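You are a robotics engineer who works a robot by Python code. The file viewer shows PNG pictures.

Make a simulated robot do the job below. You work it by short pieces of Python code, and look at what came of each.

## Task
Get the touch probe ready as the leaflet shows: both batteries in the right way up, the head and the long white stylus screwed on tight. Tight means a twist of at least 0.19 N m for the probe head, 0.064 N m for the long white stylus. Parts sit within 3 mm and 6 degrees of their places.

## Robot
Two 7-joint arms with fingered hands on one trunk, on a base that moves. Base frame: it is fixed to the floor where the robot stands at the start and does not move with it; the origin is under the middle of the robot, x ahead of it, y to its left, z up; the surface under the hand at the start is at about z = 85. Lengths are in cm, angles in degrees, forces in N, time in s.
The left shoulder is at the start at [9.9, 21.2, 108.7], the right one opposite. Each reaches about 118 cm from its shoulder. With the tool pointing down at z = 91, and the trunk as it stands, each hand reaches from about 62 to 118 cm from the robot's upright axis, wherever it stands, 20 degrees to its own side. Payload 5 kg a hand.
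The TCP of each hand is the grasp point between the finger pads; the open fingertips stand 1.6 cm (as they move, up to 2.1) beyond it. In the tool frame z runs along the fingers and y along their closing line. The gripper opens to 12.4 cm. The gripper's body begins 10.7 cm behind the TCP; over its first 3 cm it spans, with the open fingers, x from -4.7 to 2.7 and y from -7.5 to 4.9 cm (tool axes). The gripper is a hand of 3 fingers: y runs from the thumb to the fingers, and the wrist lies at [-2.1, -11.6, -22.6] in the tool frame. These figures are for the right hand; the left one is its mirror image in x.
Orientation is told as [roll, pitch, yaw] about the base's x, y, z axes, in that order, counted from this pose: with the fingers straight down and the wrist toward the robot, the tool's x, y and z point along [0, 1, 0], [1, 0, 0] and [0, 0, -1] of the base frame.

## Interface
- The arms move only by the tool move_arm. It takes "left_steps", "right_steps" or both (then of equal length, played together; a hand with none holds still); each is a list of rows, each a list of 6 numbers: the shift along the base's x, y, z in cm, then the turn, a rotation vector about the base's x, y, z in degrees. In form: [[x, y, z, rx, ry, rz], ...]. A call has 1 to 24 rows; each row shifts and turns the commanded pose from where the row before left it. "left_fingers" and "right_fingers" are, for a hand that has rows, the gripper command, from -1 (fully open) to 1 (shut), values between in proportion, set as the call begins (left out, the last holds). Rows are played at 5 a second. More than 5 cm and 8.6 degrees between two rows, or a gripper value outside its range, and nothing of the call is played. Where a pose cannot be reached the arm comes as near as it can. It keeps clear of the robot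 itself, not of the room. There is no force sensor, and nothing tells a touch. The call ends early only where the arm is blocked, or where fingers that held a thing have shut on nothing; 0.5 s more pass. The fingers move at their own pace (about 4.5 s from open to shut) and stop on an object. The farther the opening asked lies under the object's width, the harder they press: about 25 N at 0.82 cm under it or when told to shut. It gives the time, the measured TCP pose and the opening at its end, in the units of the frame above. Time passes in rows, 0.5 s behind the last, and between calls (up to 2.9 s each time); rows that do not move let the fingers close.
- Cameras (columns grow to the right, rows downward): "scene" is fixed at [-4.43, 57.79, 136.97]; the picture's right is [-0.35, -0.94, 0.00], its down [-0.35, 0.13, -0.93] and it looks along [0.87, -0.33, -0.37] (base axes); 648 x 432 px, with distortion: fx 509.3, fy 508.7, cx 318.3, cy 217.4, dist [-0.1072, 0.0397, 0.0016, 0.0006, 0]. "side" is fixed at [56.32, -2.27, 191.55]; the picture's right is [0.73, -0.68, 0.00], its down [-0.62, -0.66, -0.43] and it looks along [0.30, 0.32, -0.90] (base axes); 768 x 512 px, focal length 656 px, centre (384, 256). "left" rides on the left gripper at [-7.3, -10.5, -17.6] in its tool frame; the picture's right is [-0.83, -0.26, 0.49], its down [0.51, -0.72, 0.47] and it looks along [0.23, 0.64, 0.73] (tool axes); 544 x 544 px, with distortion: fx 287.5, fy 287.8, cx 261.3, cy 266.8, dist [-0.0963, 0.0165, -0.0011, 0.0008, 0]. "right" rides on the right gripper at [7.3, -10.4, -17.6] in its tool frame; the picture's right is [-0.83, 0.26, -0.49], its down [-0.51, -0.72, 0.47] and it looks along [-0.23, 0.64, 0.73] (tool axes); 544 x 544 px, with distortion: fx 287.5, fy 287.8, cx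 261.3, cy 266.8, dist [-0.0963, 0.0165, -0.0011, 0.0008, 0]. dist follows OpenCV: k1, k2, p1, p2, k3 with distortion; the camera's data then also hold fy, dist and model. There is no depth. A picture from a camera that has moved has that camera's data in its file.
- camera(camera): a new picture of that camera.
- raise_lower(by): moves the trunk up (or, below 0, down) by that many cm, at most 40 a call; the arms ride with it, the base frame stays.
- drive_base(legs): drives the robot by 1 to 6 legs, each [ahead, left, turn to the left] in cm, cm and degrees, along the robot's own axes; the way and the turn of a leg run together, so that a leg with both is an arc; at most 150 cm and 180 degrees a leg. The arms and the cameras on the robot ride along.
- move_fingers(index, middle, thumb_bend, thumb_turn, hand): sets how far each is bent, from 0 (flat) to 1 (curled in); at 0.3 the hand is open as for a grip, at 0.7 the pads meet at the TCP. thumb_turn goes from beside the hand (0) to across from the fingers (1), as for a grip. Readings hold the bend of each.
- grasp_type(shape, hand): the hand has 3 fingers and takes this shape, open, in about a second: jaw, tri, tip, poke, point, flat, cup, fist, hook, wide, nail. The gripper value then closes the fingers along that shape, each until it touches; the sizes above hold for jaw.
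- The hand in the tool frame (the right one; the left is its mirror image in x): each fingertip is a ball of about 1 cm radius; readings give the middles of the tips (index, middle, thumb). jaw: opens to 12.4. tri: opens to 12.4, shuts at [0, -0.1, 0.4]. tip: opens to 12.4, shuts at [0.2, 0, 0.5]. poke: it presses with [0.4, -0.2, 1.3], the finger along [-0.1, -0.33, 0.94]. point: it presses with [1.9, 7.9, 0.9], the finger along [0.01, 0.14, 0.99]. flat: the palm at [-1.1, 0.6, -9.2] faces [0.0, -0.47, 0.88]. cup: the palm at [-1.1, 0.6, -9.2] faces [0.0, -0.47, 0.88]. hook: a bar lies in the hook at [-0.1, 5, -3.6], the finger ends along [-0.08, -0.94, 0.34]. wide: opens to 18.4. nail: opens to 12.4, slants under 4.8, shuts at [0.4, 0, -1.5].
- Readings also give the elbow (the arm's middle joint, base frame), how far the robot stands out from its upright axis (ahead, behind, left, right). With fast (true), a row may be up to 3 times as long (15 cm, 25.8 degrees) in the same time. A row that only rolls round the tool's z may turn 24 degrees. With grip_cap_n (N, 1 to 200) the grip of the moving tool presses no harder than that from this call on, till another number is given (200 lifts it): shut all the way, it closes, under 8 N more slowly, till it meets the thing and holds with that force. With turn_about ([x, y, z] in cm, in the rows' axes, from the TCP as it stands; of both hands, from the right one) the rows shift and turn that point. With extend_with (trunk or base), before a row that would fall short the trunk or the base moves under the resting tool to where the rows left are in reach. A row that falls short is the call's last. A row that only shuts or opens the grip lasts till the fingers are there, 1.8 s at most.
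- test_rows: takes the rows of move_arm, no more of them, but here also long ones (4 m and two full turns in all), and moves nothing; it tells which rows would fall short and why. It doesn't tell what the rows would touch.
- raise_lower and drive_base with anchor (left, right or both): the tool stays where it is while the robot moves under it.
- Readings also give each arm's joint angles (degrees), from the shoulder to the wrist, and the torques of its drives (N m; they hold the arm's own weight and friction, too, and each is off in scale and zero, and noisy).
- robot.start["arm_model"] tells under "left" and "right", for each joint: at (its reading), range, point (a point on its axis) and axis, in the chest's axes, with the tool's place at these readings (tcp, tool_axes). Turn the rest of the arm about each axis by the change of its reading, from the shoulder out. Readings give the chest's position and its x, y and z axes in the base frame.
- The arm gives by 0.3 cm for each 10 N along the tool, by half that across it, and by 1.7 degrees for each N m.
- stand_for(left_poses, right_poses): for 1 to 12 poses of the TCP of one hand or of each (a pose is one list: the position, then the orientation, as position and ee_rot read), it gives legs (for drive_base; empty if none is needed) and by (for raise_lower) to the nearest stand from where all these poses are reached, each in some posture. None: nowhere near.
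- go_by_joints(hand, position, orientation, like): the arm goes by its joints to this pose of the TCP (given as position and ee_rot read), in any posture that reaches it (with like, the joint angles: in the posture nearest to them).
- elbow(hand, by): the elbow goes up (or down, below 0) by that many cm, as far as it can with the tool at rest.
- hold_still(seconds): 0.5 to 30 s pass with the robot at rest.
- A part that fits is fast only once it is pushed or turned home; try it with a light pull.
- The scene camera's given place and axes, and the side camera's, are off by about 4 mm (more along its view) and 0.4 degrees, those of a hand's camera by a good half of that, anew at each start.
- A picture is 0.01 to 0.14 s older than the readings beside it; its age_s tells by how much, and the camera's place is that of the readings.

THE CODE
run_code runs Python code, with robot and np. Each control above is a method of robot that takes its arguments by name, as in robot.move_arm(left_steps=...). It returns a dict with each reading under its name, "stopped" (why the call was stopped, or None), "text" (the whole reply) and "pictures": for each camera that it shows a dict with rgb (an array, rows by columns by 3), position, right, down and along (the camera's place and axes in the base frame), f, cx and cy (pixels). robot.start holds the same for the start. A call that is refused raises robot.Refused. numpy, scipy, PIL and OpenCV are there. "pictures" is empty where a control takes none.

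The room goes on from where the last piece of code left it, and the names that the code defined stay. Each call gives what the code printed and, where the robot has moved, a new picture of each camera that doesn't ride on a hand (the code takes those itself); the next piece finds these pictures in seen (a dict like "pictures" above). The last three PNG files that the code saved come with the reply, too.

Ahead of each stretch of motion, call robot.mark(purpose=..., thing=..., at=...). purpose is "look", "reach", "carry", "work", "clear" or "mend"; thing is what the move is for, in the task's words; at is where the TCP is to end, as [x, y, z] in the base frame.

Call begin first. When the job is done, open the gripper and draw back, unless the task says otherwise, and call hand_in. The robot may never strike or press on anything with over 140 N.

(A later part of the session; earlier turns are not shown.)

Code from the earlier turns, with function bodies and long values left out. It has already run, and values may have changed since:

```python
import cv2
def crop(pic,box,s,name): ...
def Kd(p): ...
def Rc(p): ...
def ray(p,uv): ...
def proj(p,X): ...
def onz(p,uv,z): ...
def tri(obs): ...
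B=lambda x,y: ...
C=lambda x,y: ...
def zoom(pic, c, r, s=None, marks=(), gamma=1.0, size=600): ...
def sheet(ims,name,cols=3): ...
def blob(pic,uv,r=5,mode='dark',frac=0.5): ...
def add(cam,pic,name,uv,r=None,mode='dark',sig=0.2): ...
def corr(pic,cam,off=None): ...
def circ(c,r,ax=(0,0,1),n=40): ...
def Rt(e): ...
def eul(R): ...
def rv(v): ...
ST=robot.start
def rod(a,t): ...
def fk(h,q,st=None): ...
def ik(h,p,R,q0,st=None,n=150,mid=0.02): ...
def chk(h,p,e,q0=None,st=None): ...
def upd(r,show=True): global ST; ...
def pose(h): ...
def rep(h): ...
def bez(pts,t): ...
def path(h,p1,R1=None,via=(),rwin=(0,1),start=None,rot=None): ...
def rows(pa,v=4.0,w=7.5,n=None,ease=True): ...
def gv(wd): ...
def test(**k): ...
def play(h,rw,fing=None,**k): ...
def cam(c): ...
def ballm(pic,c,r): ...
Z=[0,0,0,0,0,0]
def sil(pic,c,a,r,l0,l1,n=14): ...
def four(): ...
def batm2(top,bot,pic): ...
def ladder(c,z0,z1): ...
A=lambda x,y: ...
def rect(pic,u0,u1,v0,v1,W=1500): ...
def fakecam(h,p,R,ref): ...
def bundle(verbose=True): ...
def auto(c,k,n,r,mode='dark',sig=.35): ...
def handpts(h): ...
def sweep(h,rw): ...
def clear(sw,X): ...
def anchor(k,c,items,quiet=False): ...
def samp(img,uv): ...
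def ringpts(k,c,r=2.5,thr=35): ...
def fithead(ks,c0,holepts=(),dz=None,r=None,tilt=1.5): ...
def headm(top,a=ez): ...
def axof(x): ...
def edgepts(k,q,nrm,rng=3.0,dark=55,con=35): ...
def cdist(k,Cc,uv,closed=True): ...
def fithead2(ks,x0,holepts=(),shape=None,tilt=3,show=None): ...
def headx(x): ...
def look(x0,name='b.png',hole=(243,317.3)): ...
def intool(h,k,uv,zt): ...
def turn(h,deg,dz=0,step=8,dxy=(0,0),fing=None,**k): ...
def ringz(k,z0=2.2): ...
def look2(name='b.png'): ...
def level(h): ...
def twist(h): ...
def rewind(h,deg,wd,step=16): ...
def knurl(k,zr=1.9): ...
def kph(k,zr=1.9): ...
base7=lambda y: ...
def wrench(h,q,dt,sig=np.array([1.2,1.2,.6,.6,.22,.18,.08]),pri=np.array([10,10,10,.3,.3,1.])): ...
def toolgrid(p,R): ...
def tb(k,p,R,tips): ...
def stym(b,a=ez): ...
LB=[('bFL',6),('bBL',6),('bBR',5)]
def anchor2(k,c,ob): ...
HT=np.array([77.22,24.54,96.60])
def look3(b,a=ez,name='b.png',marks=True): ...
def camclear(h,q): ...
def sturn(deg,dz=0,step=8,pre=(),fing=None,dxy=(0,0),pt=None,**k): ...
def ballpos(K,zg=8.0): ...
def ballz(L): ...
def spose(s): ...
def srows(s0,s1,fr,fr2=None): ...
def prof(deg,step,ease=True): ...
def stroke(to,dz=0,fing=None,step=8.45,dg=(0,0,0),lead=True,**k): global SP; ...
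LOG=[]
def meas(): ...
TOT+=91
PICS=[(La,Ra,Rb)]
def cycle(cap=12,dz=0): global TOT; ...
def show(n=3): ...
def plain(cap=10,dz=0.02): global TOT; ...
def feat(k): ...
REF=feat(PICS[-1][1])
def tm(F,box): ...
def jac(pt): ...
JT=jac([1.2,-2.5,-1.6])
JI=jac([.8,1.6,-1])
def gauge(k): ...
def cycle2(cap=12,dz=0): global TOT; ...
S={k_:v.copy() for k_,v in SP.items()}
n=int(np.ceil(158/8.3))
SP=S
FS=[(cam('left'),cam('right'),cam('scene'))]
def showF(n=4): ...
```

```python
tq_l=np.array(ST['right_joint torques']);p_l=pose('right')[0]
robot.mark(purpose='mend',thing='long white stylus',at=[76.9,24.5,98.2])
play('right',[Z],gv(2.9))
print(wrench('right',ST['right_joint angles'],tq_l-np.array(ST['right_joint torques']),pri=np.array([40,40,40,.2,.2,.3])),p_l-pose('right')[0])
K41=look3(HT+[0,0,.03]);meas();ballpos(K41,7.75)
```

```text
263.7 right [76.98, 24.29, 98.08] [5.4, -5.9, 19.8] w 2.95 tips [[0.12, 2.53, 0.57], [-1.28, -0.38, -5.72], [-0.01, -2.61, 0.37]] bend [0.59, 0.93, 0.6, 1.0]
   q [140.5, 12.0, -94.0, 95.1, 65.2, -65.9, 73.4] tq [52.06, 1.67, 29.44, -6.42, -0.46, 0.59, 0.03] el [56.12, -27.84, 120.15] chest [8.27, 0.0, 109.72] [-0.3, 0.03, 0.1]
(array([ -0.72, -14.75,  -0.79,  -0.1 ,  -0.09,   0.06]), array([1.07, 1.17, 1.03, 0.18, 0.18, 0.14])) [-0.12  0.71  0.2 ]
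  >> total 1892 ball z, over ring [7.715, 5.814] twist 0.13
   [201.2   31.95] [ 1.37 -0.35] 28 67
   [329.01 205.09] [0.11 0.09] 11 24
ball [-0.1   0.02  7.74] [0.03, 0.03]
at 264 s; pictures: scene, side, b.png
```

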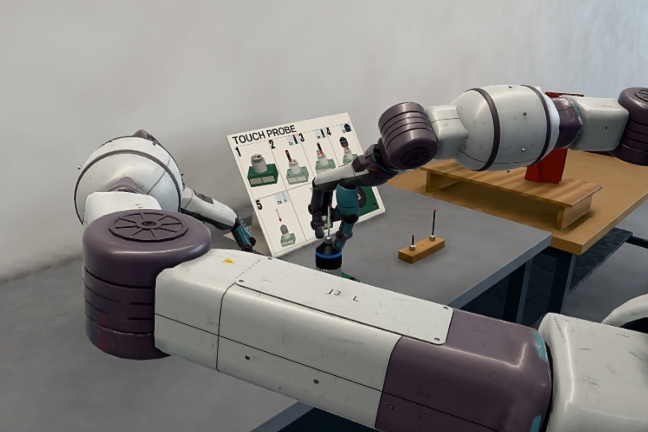

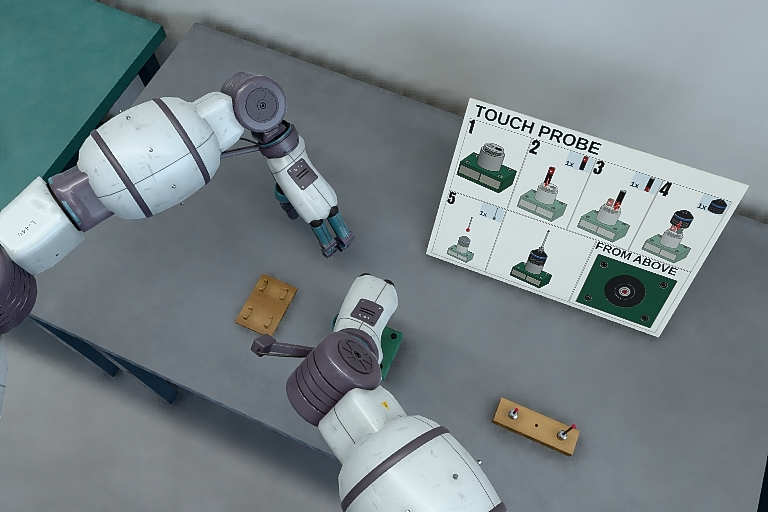

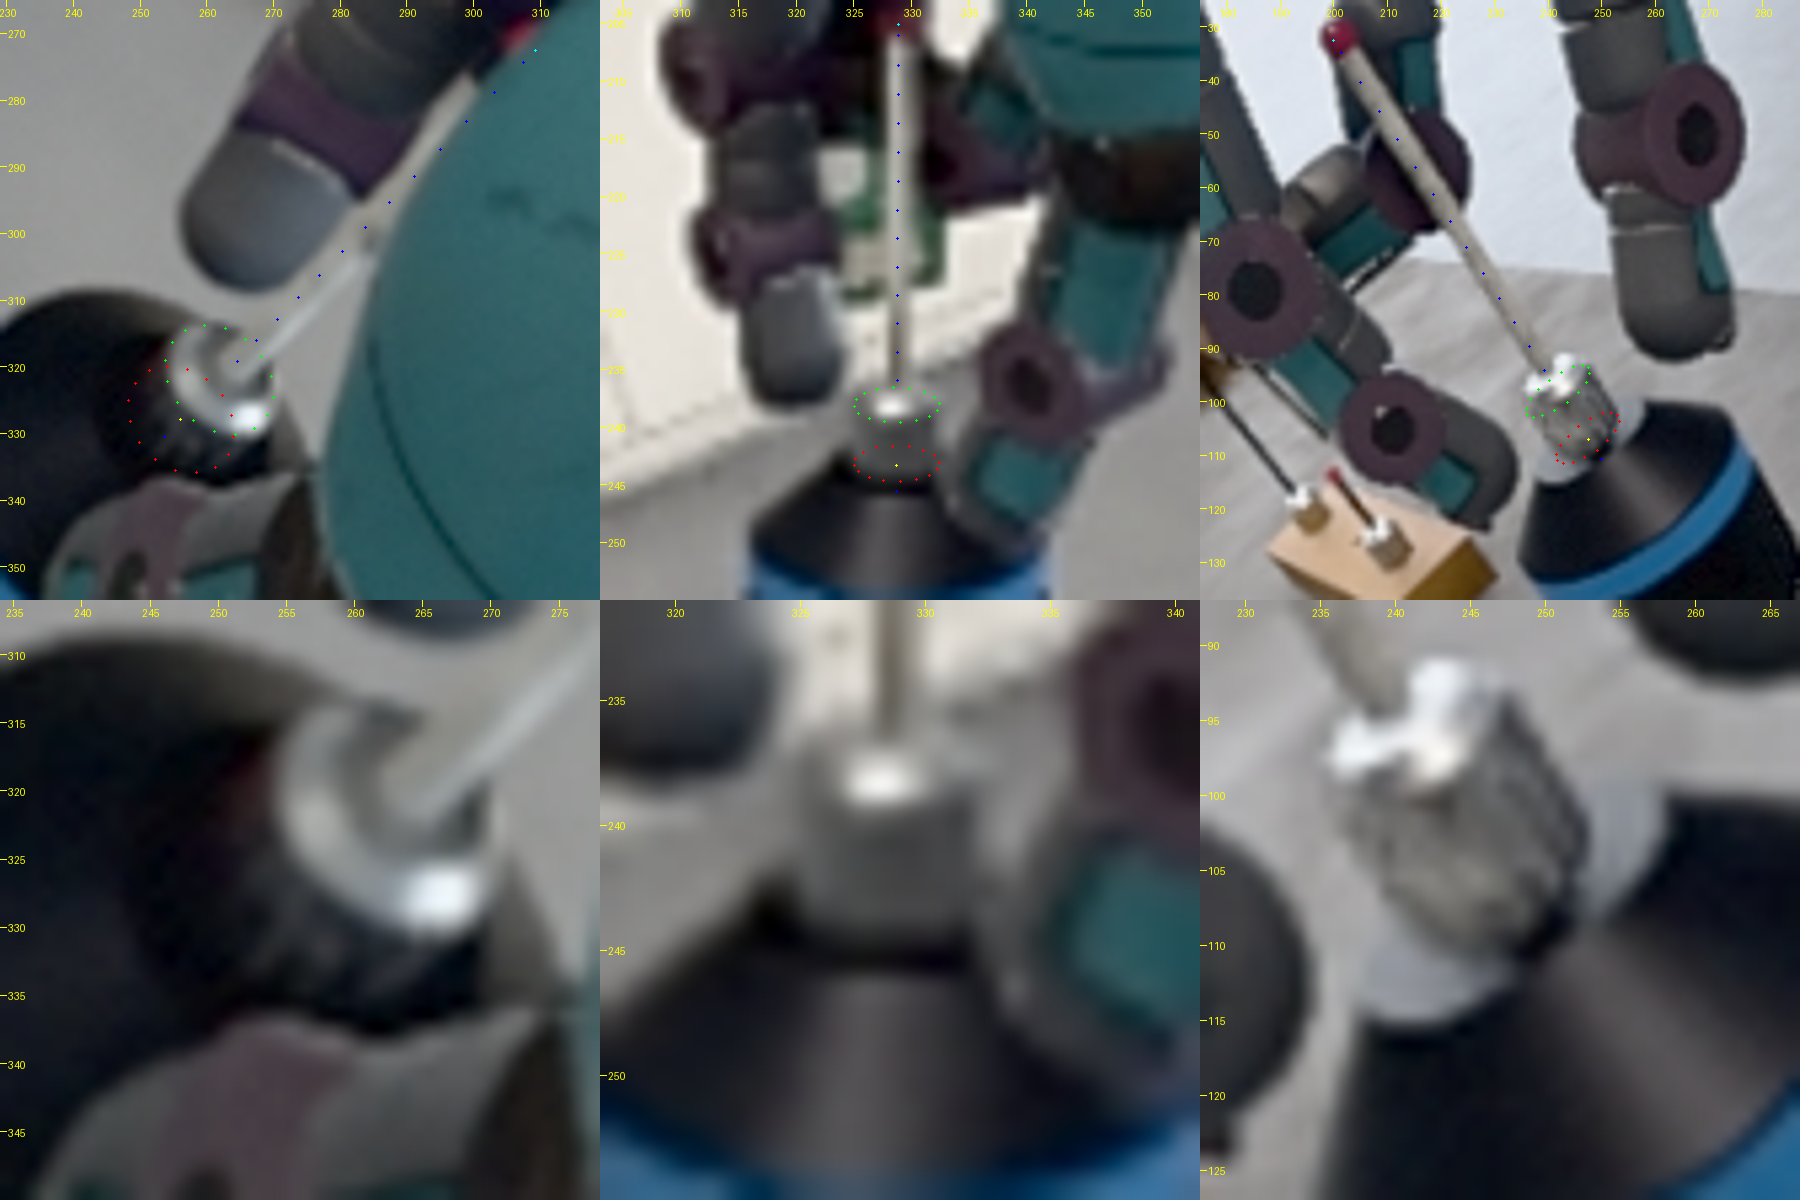

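```python
print(SP)
print(pose('right'))
look3(HT+[0,0,.03])
```

```text
{'e': array([ 5.3, -6. , 20. ]), 'g': array([0.13, 0.05, 0.45]), 'A': array([0. , 0. , 1.1])}
(array([76.98, 24.29, 98.08]), array([[-0.35,  0.94,  0.06],
       [ 0.93,  0.34,  0.12],
       [ 0.09,  0.1 , -0.99]]))
at 264 s; pictures: b.png
```

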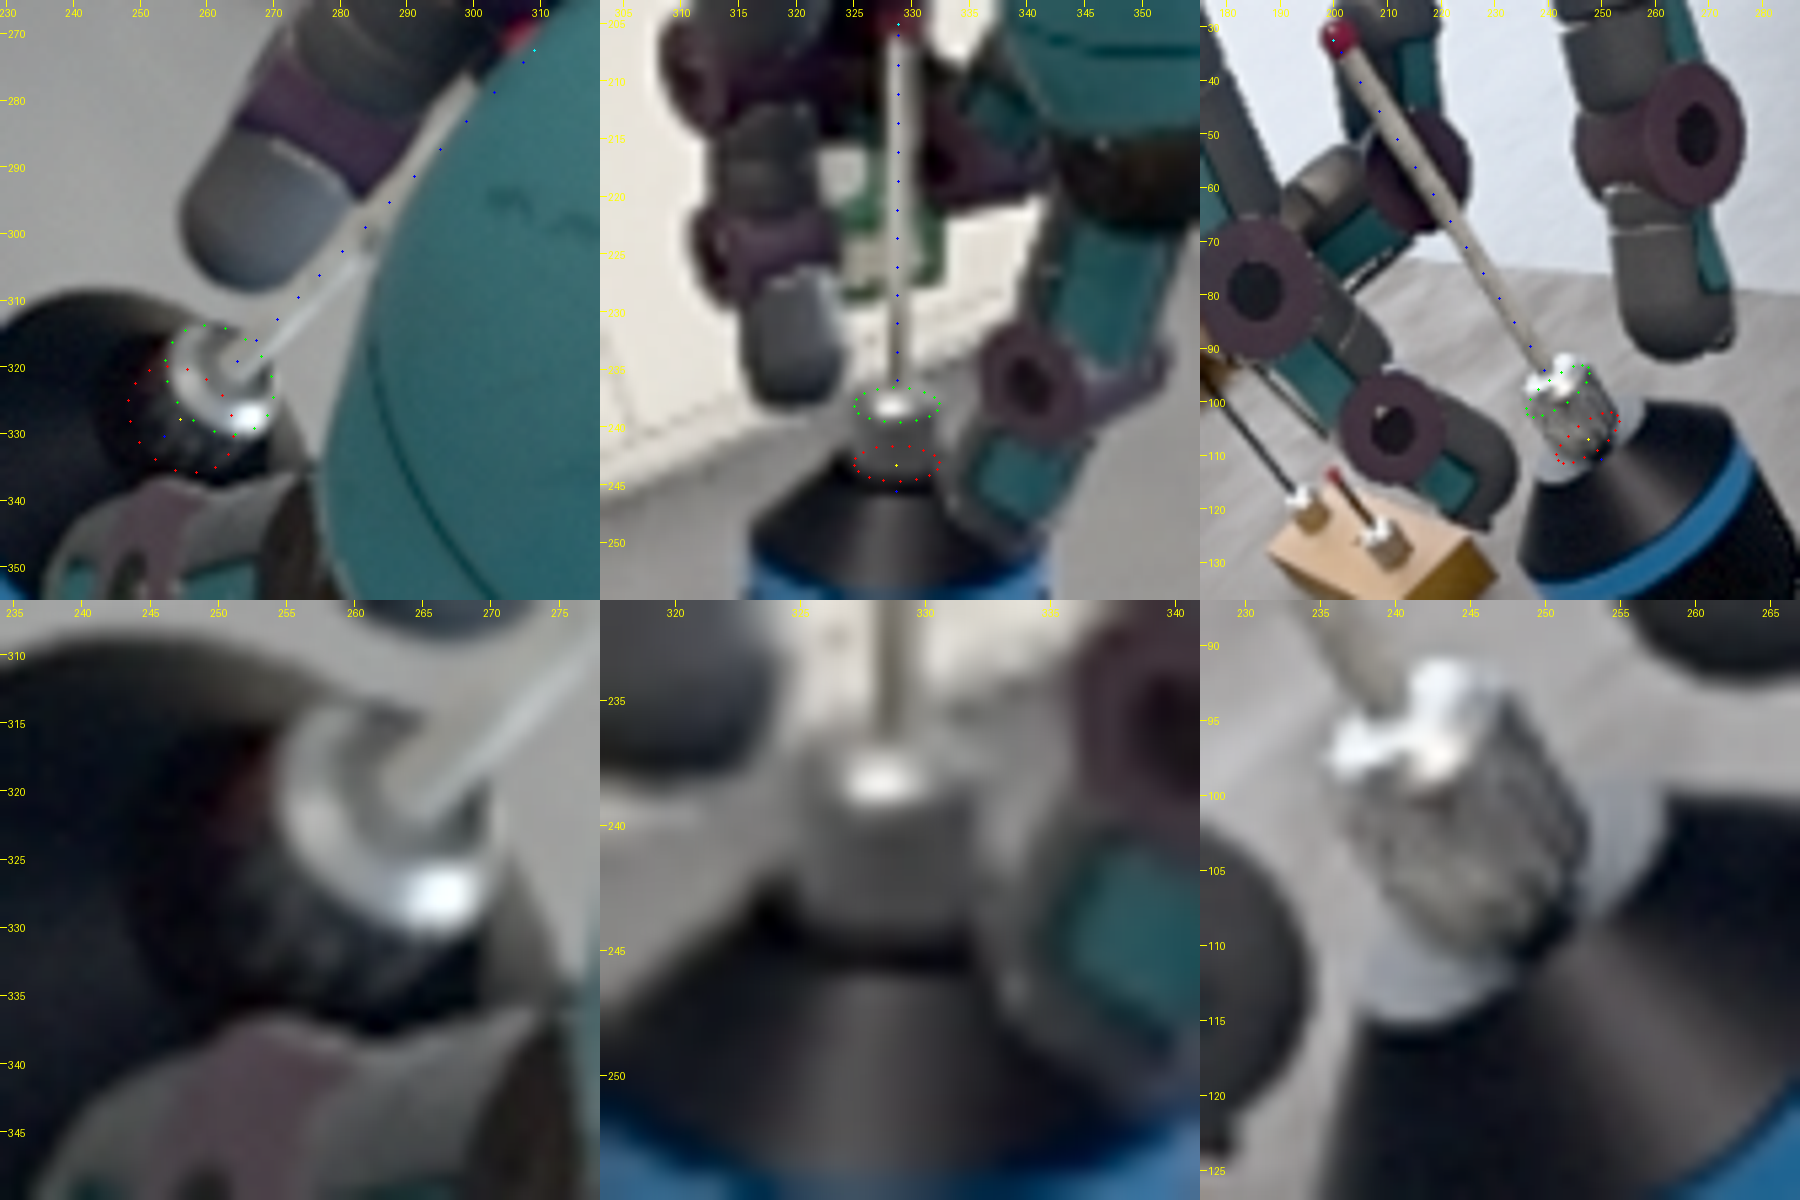

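```python
for f in FS: print(gauge(f[1]))
print('now',gauge(cam('right')))
FS2=list(FS)+[(cam('left'),cam('right'),cam('scene'))]
F=FS2;sheet([zoom(f[0],(243,102),22,gamma=.6,size=480) for f in F]+[zoom(f[1],(262,322),36,gamma=.6,size=480) for f in F]+[zoom(f[2],(329,237),15,gamma=.6,size=480) for f in F],'a.png',len(F))
print(LOG)
print(tq_l,p_l)
```

```text
{'tw': 0.03, 'thumb': [-0.07, 0.13], 'index': [-0.04, 0.31], 'q': (0.74, 0.88)}
{'tw': 0.41, 'thumb': [-0.28, 0.24], 'index': [0.12, 0.26], 'q': (0.76, 0.83)}
{'tw': -0.02, 'thumb': [-0.05, -0.55], 'index': [-0.07, 0.14], 'q': (0.22, 0.95)}
now {'tw': -0.32, 'thumb': [-0.13, -0.67], 'index': [-0.45, 1.23], 'q': (0.25, 0.6)}
[(477, array([8.05, 6.14])), (669, array([8.03, 6.1 ])), (1235, array([7.89, 5.97])), (1425, array([7.86, 5.93])), (1615, array([7.8, 5.9])), (1805, array([7.8 , 5.88])), (1892, array([7.73, 5.83])), (1892, array([7.76, 5.85])), (1892, array([7.71, 5.81]))]
[52.14  9.4  25.04 -7.96 -0.78 -2.98 -0.78] [76.86 25.   98.28]
at 264 s; pictures: a.png
```

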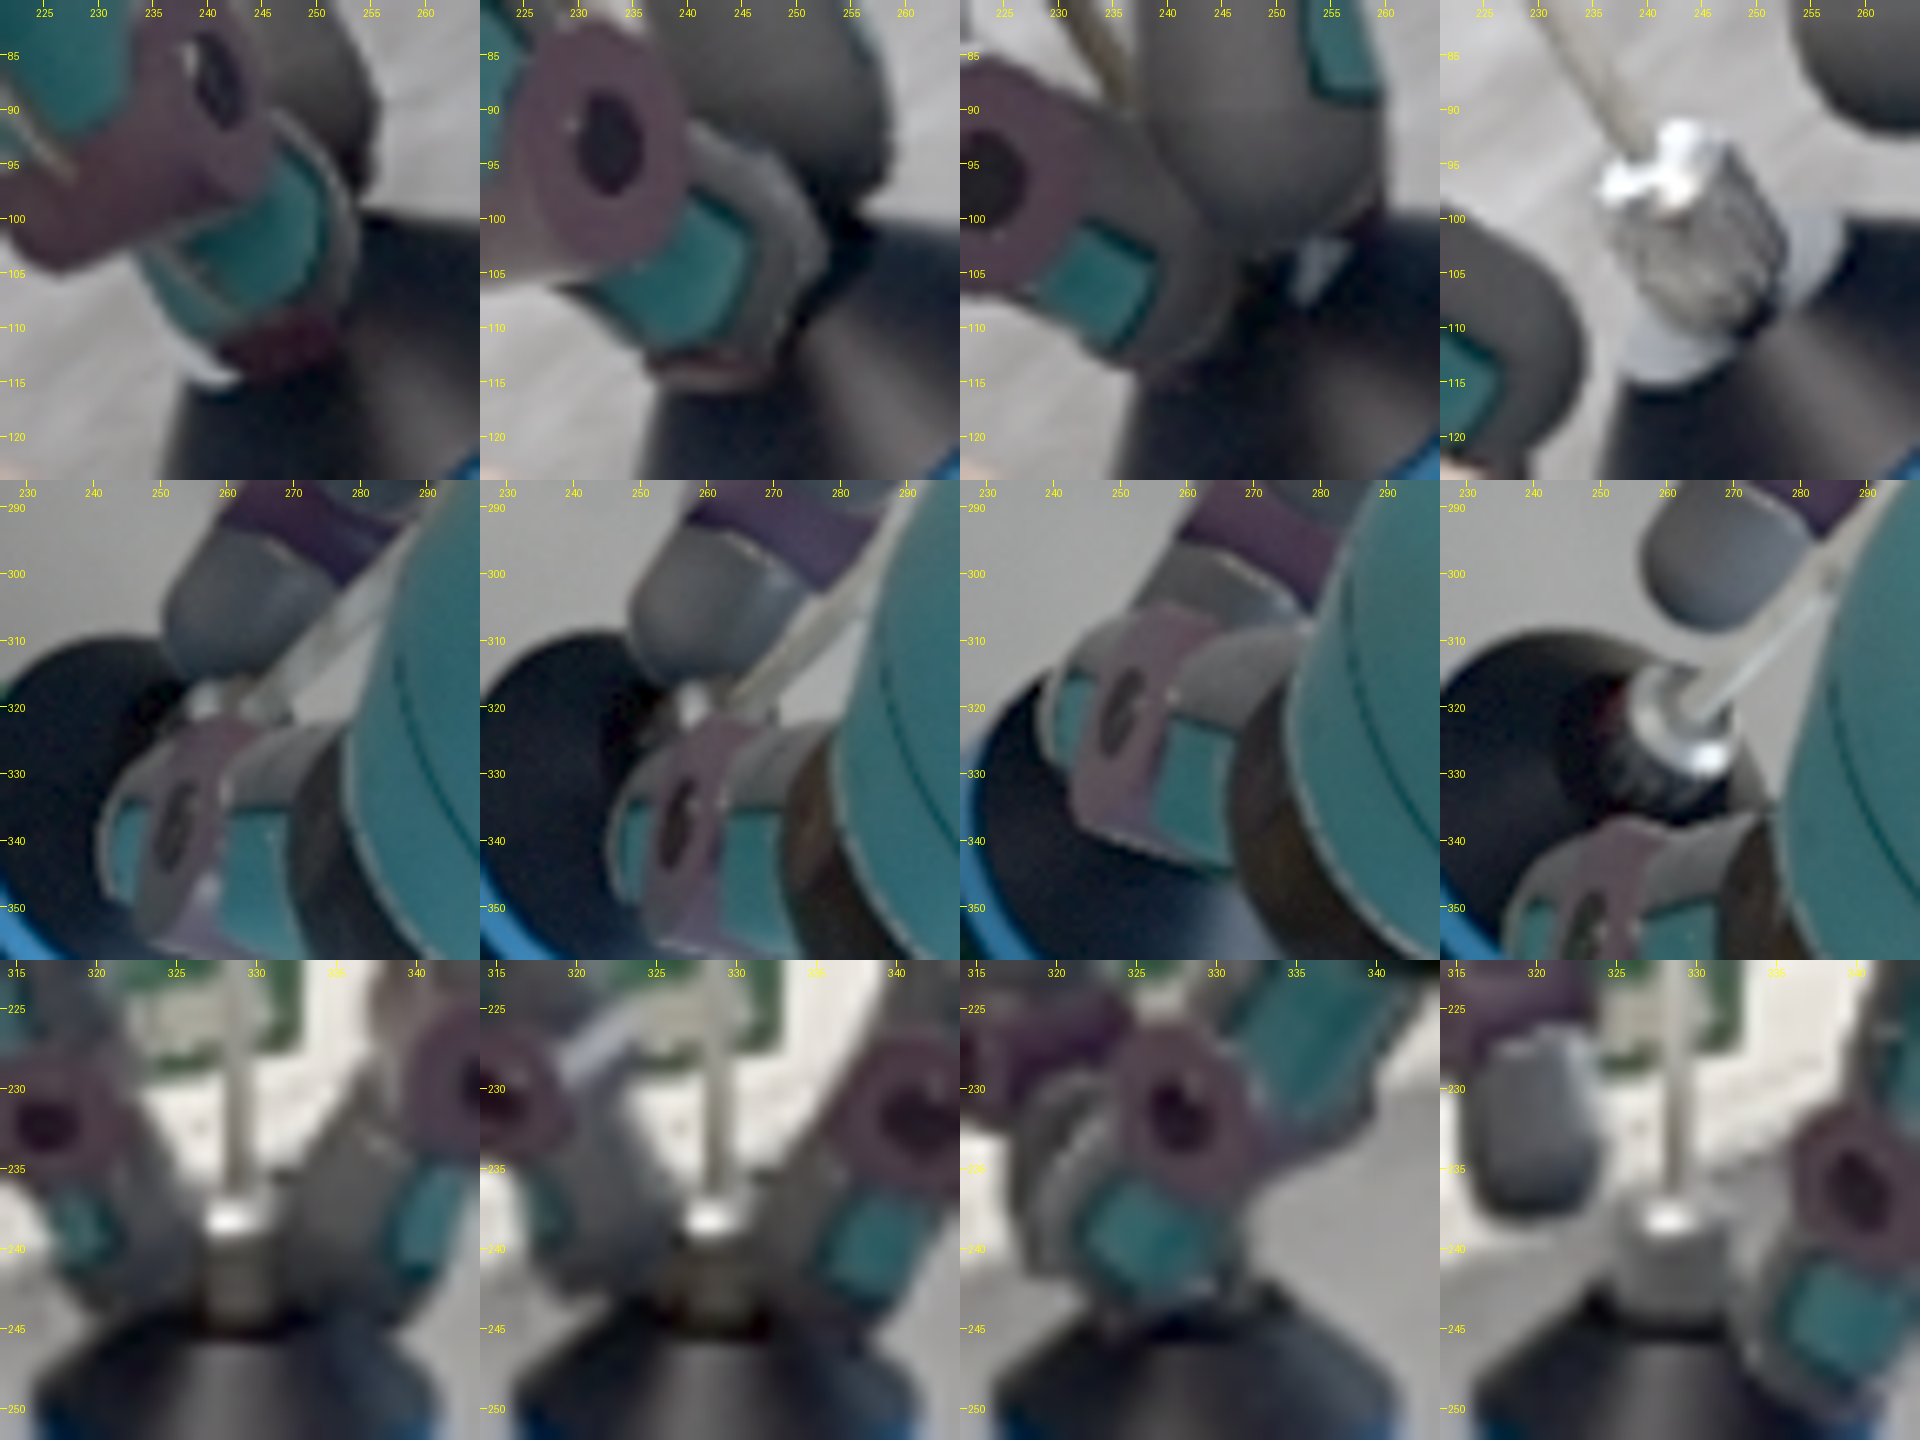

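```python
F=FS2
sheet([zoom(f[0],(232,98),36,gamma=.6,size=480) for f in F]+[zoom(f[1],(270,335),60,gamma=.6,size=480) for f in F]+[zoom(f[2],(332,225),30,gamma=.6,size=480) for f in F],'a.png',len(F))
print({k:v for k,v in F[0][1].items() if k!='rgb'})
print(ST['left_fingertips'],ST['left_bend'])
```

```text
{'position': array([ 67.44,  14.5 , 115.34]), 'right': array([ 0.9 , -0.1 ,  0.43]), 'down': array([ 0.2 , -0.78, -0.59]), 'along': array([ 0.4 ,  0.61, -0.68]), 'f': 287.5, 'cx': 261.3, 'cy': 266.8, 'fy': 287.8, 'dist': array([-0.1 ,  0.02, -0.  ,  0.  ,  0.  ]), 'model': 'radial', 'age_s': 0.093, 'raw': {'position': array([ 67.55,  14.72, 115.29]), 'right': array([ 0.9 , -0.1 ,  0.43]), 'down': array([ 0.2 , -0.78, -0.59]), 'along': array([ 0.4 ,  0.62, -0.68]), 'f': 287.5, 'cx': 261.3, 'cy': 266.8, 'fy': 287.8, 'dist': array([-0.1 ,  0.02, -0.  ,  0.  ,  0.  ]), 'model': 'radial', 'age_s': 0.093, 'rgb': array([[[132, 132, 132],
        [131, 132, 132],
        [132, 133, 134],
        ...,
        [188, 191, 188],
        [190, 194, 190],
        [190, 193, 189]],

       [[132, 132, 133],
        [131, 132, 132],
        [132, 132, 133],
        ...,
        [188, 192, 188],
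        [188, 192, 187],
        [190, 193, 188]],

       [[131, 131, 132],
        [130, 131, 131],
        [130, 131, 131],
        ...,
        [188, 192, 188],
        [189, 192, 188],
        [188, 191, 187]],

       ...,

       [[125, 123, 119],
        [125, 123, 120],
        [126, 123, 121],
        ...,
        [ 29,  71,  52],
        [ 29,  71,  53],
        [ 27,  69,  51]],

       [[127, 123, 120],
        [125, 123, 120],
        [126, 123, 121],
        ...,
        [ 27,  60,  45],
        [ 29,  62,  46],
        [ 28,  61,  45]],

       [[125, 121, 118],
        [125, 122, 119],
        [124, 122, 120],
        ...,
        [ 17,  40,  29],
        [ 17,  40,  28],
        [ 18,  41,  29]]], shape=(544, 544, 3), dtype=uint8)}}
[[-1.24, 4.65, 0.5], [1.11, 4.8, 0.39], [-0.02, -4.8, 0.28]] [0.46, 0.46, 0.47, 0.99]
at 264 s; pictures: a.png
```

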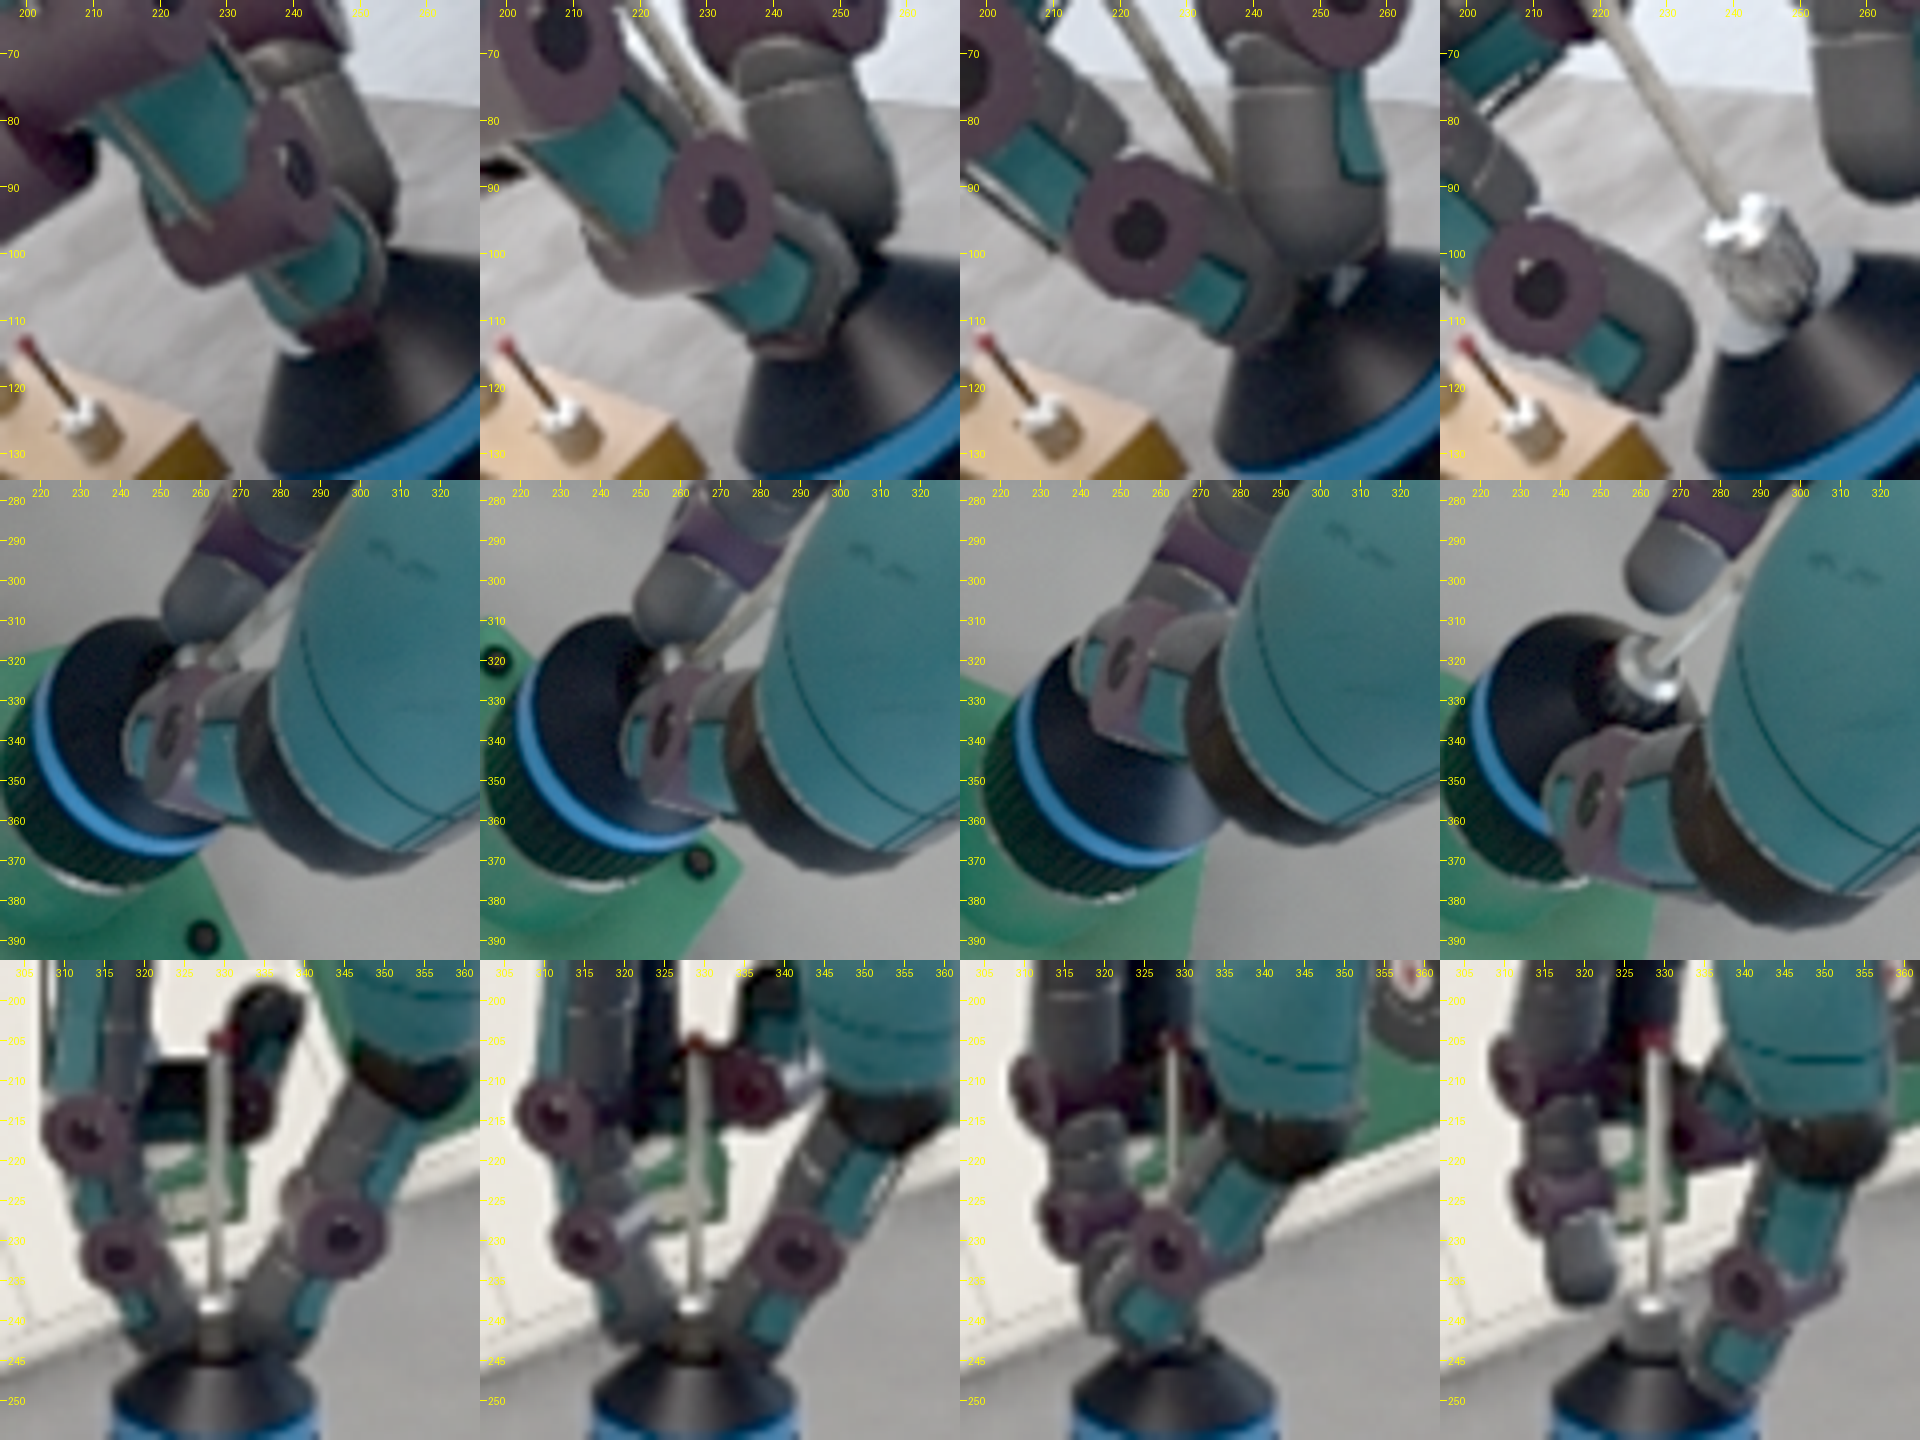

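```python
Mk=[((240.5,87),(253,338.5),(345,229.8)),((232.8,93.3),(255.7,338.2),(341.5,232)),((223,96.7),(250,320),(327.3,231.5)),((211,105.3),(250.5,354),(339.4,236.5))]
p_,R_=pose('right');rawn=FS2[3][1]['raw']
Rct=Rc(rawn)@R_; ct_=R_.T@(np.array(rawn['position'])-p_)
def toolof(k):
    raw=k['raw'];Rr=Rc(raw).T@Rct;return np.array(raw['position'])-Rr@ct_,Rr
for f,m in zip(FS2,Mk):
    Lk=anchor(f[0],'left',LB,True)
    X,e=tri([(Lk,m[0]),(f[1],m[1]),(f[2],m[2])])
    X2,e2=tri([(Lk,m[0]),(f[2],m[2])])
    pt,Rr=toolof(f[1])
    print('tcp',pt,eul(Rr),'marker',X-HT,e,'tool',Rr.T@(X-pt),Rr.T@(X2-pt),'collar in tool',Rr.T@(HT+[0,0,1.0]-pt))
k=FS2[3][1];X=onz(k,(262.3,322.3),HT[2]+1.1);print(X-HT,R_.T@(X-p_))
```

```text
tcp [77.05 24.37 98.15] [ 5.46 -5.91 69.78] marker [-0.9  -2.19  2.02] [0.88, 0.71, 0.99] tool [ 0.05 -2.08 -0.69] [-1.03 -2.75 -0.47] collar in tool [-0.15  0.16  0.56]
tcp [76.87 24.27 98.1 ] [ 5.17 -5.99 44.74] marker [-0.4  -1.63  1.56] [1.0, 1.24, 0.98] tool [-0.91 -0.99 -0.24] [-2.65 -1.07 -0.11] collar in tool [-0.1   0.38  0.54]
tcp [76.77 25.07 98.06] [ 5.6  -6.17 19.93] marker [0.24 0.86 2.01] [1.25, 1.53, 0.74] tool [ 0.12  0.82 -0.46] [-1.43  1.58 -0.45] collar in tool [-0.7   0.2   0.42]
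tcp [76.98 24.29 98.08] [ 5.4 -5.9 19.8] marker [ 0.82 -1.8   0.46] [2.67, 2.77, 0.75] tool [-1.91  0.37  0.89] [-4.54  2.    0.98] collar in tool [0.1  0.26 0.52]
[ 0.06 -0.1   1.1 ] [0.   0.29 0.41]
at 264 s; pictures: none, as the robot has not moved
```

```python
Ix=[(316.7,232),(314.8,230.6),(313.3,227),(312,224)]
for f,m,ix in zip(FS2,Mk,Ix):
    Lk=anchor(f[0],'left',LB,True)
    X,e=tri([(f[1],m[1]),(f[2],m[2])])
    X2,e2=tri([(Lk,m[0]),(f[2],ix)])
    pt,Rr=toolof(f[1])
    print('thumb marker',Rr.T@(X-pt),e,'index marker',Rr.T@(X2-pt),e2)
for n in ('K41',):
    print(type(globals()[n]))
print(robot.start['text'][:6000])
```

```text
thumb marker [ 1.22 -2.53 -1.89] [0.03, 0.03] index marker [ 1.44  2.63 -1.03] [0.01, 0.01]
thumb marker [ 1.03 -2.33 -1.86] [0.04, 0.04] index marker [ 1.76  2.67 -1.  ] [0.01, 0.01]
thumb marker [ 1.99 -1.73 -2.42] [0.01, 0.01] index marker [ 1.55  2.48 -1.31] [0.1, 0.1]
thumb marker [ 1.02 -3.34 -1.65] [0.1, 0.1] index marker [ 1.67  3.72 -1.21] [0.11, 0.11]
<class 'tuple'>
time_s: 0.0
left_position: [60.55, 61.08, 111.96]
left_ee_rot: [0.0, 0.0, 0.0]
left_width: 12.34
left_shape: jaw
left_bend: [0.3, 0.3, 0.3, 0.97]
left_fingertips: [[-0.92, 7.11, 0.47], [1.63, 7.07, 0.48], [0.04, -7.19, 0.23]]
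left_joint angles: [56.5, 87.1, 15.6, 103.0, 87.0, -89.6, 12.2]
left_joint torques: [15.07, 39.69, 13.41, 0.07, -0.45, 1.47, 0.23]
left_elbow: [13.72, 69.16, 108.56]
right_position: [69.25, 4.41, 114.88]
right_ee_rot: [0.1, 0.1, 0.0]
right_width: 12.35
right_shape: jaw
right_bend: [0.3, 0.3, 0.3, 0.97]
right_fingertips: [[0.96, 7.08, 0.4], [-1.58, 7.16, 0.44], [0.04, -7.25, 0.15]]
right_joint angles: [130.5, 20.7, -57.7, 107.1, 64.0, -115.2, 71.7]
right_joint torques: [49.26, -0.74, 24.71, -5.08, -0.52, 0.42, 0.09]
right_elbow: [55.42, -35.31, 114.12]
trunk travel left (down, up): [-27.5, 28.8]
robot x, y, heading: [-0.3, 0.03, 0.1]
stands out: [78.8, 29.7, 76.1, 43.8]
chest position: [8.32, -0.07, 109.72]
chest axes: [[0.8075, 0.0, -0.5898], [0.0, 1.0, 0.0], [0.5898, 0.0, 0.8075]]
at 264 s; pictures: none, as the robot has not moved
```

```python
robot.mark(purpose='mend',thing='long white stylus',at=[77.4,23.8,97.9])
r=upd(robot.move_fingers(hand='right',index=0.6,thumb_bend=0.61,thumb_turn=0.91));rep('right');print(r['text'][:400])
FS2.append((cam('left'),cam('right'),cam('scene')))
def showG(n=3):
    F=FS2[-n:];sheet([zoom(f[0],(238,98),36,gamma=.6,size=480) for f in F]+[zoom(f[1],(262,325),48,gamma=.6,size=480) for f in F]+[zoom(f[2],(330,227),28,gamma=.6,size=480) for f in F],'a.png',len(F))
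showG(2)
```

```text
264.5 right [76.98, 24.3, 98.07] [5.4, -5.9, 19.8] w 3.75 tips [[0.79, 2.46, 0.54], [-1.28, -0.38, -5.72], [1.36, -2.67, 0.41]] bend [0.6, 0.93, 0.6, 0.95]
   q [140.5, 12.0, -94.0, 95.1, 65.2, -65.9, 73.4] tq [52.36, 1.36, 29.25, -6.37, -0.49, 0.62, 0.06] el [55.79, -27.45, 119.93] chest [8.27, 0.02, 109.72] [-0.3, 0.03, 0.1]
time_s: 264.5
left_position: [83.6, 44.96, 91.52]
left_ee_rot: [0.1, 0.3, -85.9]
left_width: 7.38
left_shape: tri
left_bend: [0.46, 0.46, 0.47, 0.99]
left_fingertips: [[-1.24, 4.65, 0.5], [1.11, 4.8, 0.39], [-0.02, -4.8, 0.28]]
left_joint angles: [-42.1, 126.2, 76.3, 60.8, 134.4, -83.5, -82.1]
left_joint torques: [40.32, 9.96, 14.4, -3.16, 1.07, 0.24, 0.27]
left_elbow: [40.43, 57.67, 113.83]
right
at 265 s; pictures: scene, side, a.png
```

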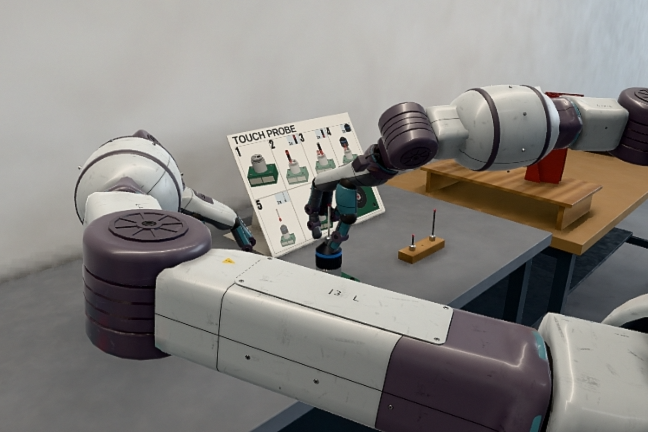

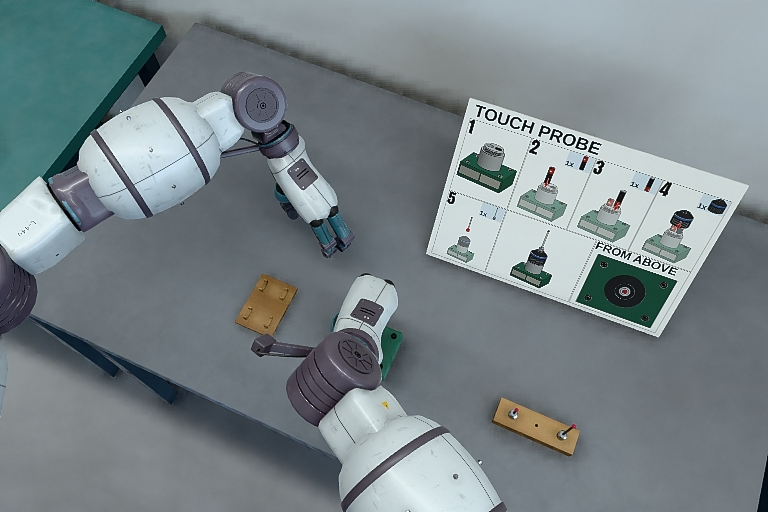

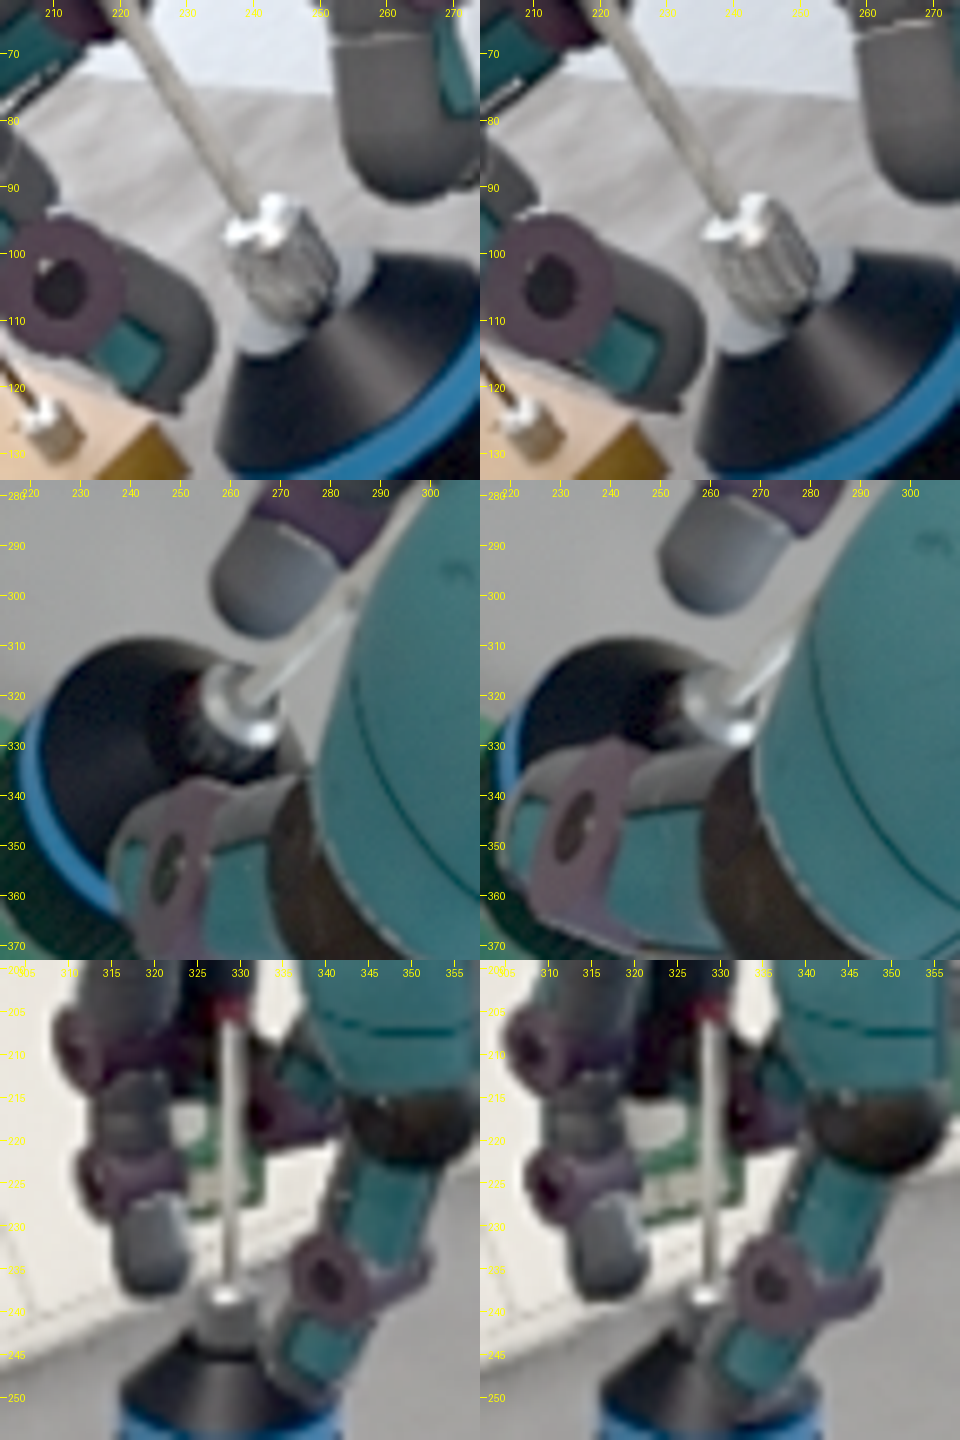

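```python
KN0=[cam('left') for i in range(6)]
p_,R_=pose('right');dv=R_@np.array([-1.38,0.3,0]);dv[2]=-0.13
play('right',[np.r_[dv*.55,0,0,0].tolist(),np.r_[dv*.45,0,0,0].tolist()],grip_cap_n=18)
p_,R_=pose('right');print('collar in tool',R_.T@(HT+[0,0,1.0]-p_));print('tips world',[(p_+R_@np.array(t)-HT) for t in ST['right_fingertips']])
FS2.append((cam('left'),cam('right'),cam('scene')));showG(2)
```

```text
265.3 right [77.62, 23.2, 97.98] [5.5, -5.9, 19.8] w 3.76 tips [[0.79, 2.46, 0.54], [-1.28, -0.38, -5.72], [1.36, -2.67, 0.41]] bend [0.6, 0.93, 0.6, 0.95]
   q [140.1, 13.2, -93.9, 95.2, 65.2, -65.5, 72.3] tq [52.69, 1.45, 29.55, -6.32, -0.44, 0.74, 0.04] el [56.05, -28.59, 119.76] chest [8.28, -0.01, 109.72] [-0.3, 0.03, 0.1]
collar in tool [1.35 0.04 0.52]
tips world [array([2.46, 0.29, 1.17]), array([ 0.12, -3.38,  6.88]), array([-2.54, -0.92,  0.83])]
at 265 s; pictures: scene, side, a.png
```

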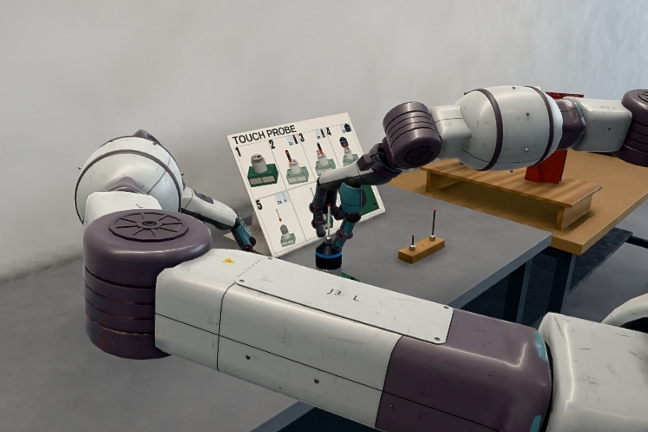

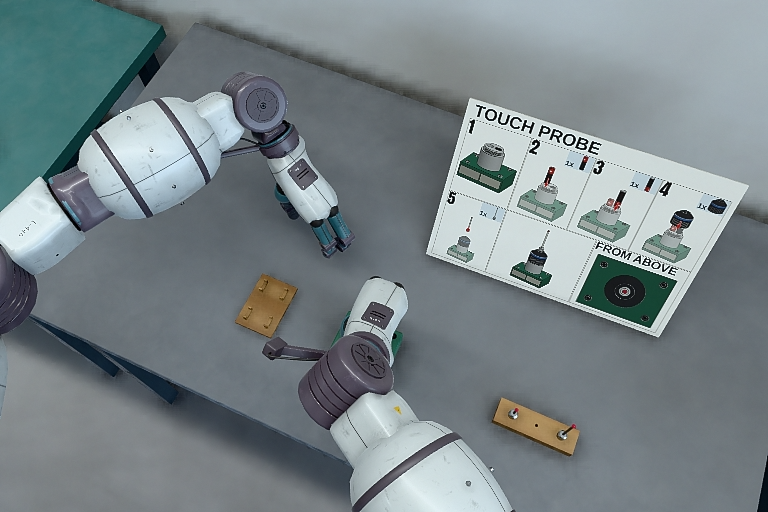

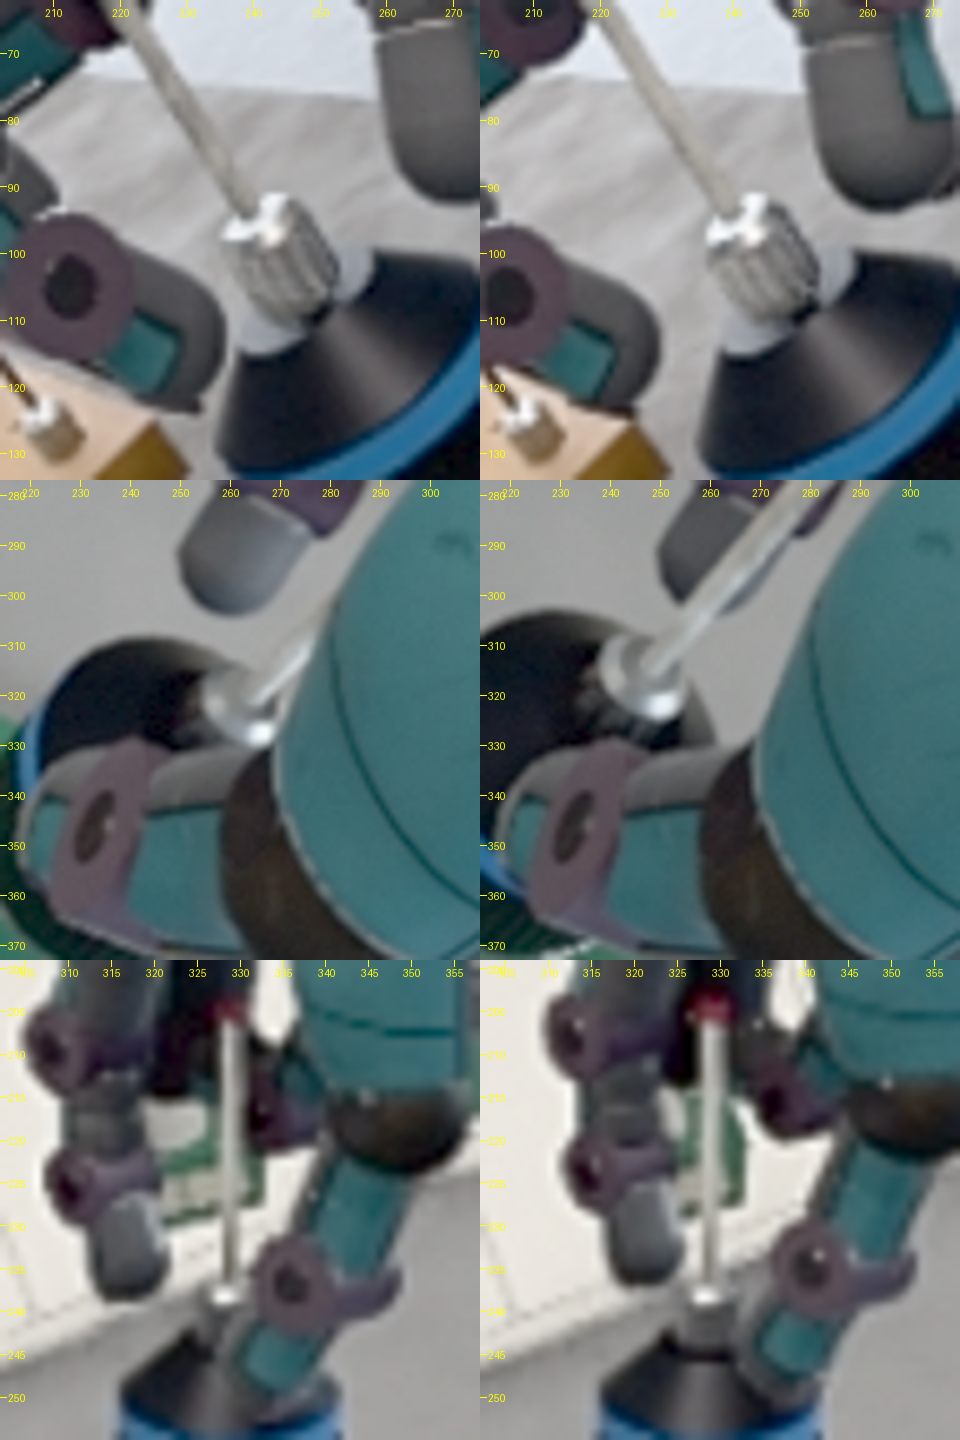

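```python
KN0=[cam('left') for i in range(6)]
robot.mark(purpose='work',thing='long white stylus',at=[77.6,23.2,98.0])
tq0=np.array(ST['right_joint torques'])
r=upd(robot.move_fingers(hand='right',index=0.7,thumb_bend=0.7,thumb_turn=0.87));rep('right')
def state():
    p_,R_=pose('right');c=R_.T@(HT+[0,0,1.0]-p_);t=np.array(ST['right_fingertips'])
    print('collar in tool',c,'index rel',t[0]-c,'thumb rel',t[2]-c,'lead offset %.2f'%(t[2,0]-t[0,0]),'dist %.2f'%np.linalg.norm(t[0]-t[2]))
    print('tips world',[(p_+R_@x-HT) for x in t[[0,2]]])
    FS2.append((cam('left'),cam('right'),cam('scene')))
state();showG(2)
```

```text
266.5 right [77.57, 23.11, 98.11] [5.4, -5.9, 19.9] w 1.4 tips [[0.78, 1.32, 0.6], [-1.28, -0.38, -5.72], [2.29, -1.06, 0.36]] bend [0.66, 0.93, 0.7, 0.91]
   q [140.1, 13.2, -93.9, 95.3, 65.3, -65.5, 72.2] tq [52.91, 3.14, 28.48, -7.15, -0.94, 0.58, 0.13] el [56.05, -28.59, 119.76] chest [8.22, 0.02, 109.72] [-0.3, 0.03, 0.1]
collar in tool [1.41 0.1  0.66] index rel [-0.63  1.22 -0.06] thumb rel [ 0.88 -1.16 -0.3 ] lead offset 1.51 dist 2.83
tips world [array([ 1.35, -0.18,  1.12]), array([-1.42,  0.39,  1.26])]
at 266 s; pictures: scene, side, a.png
```

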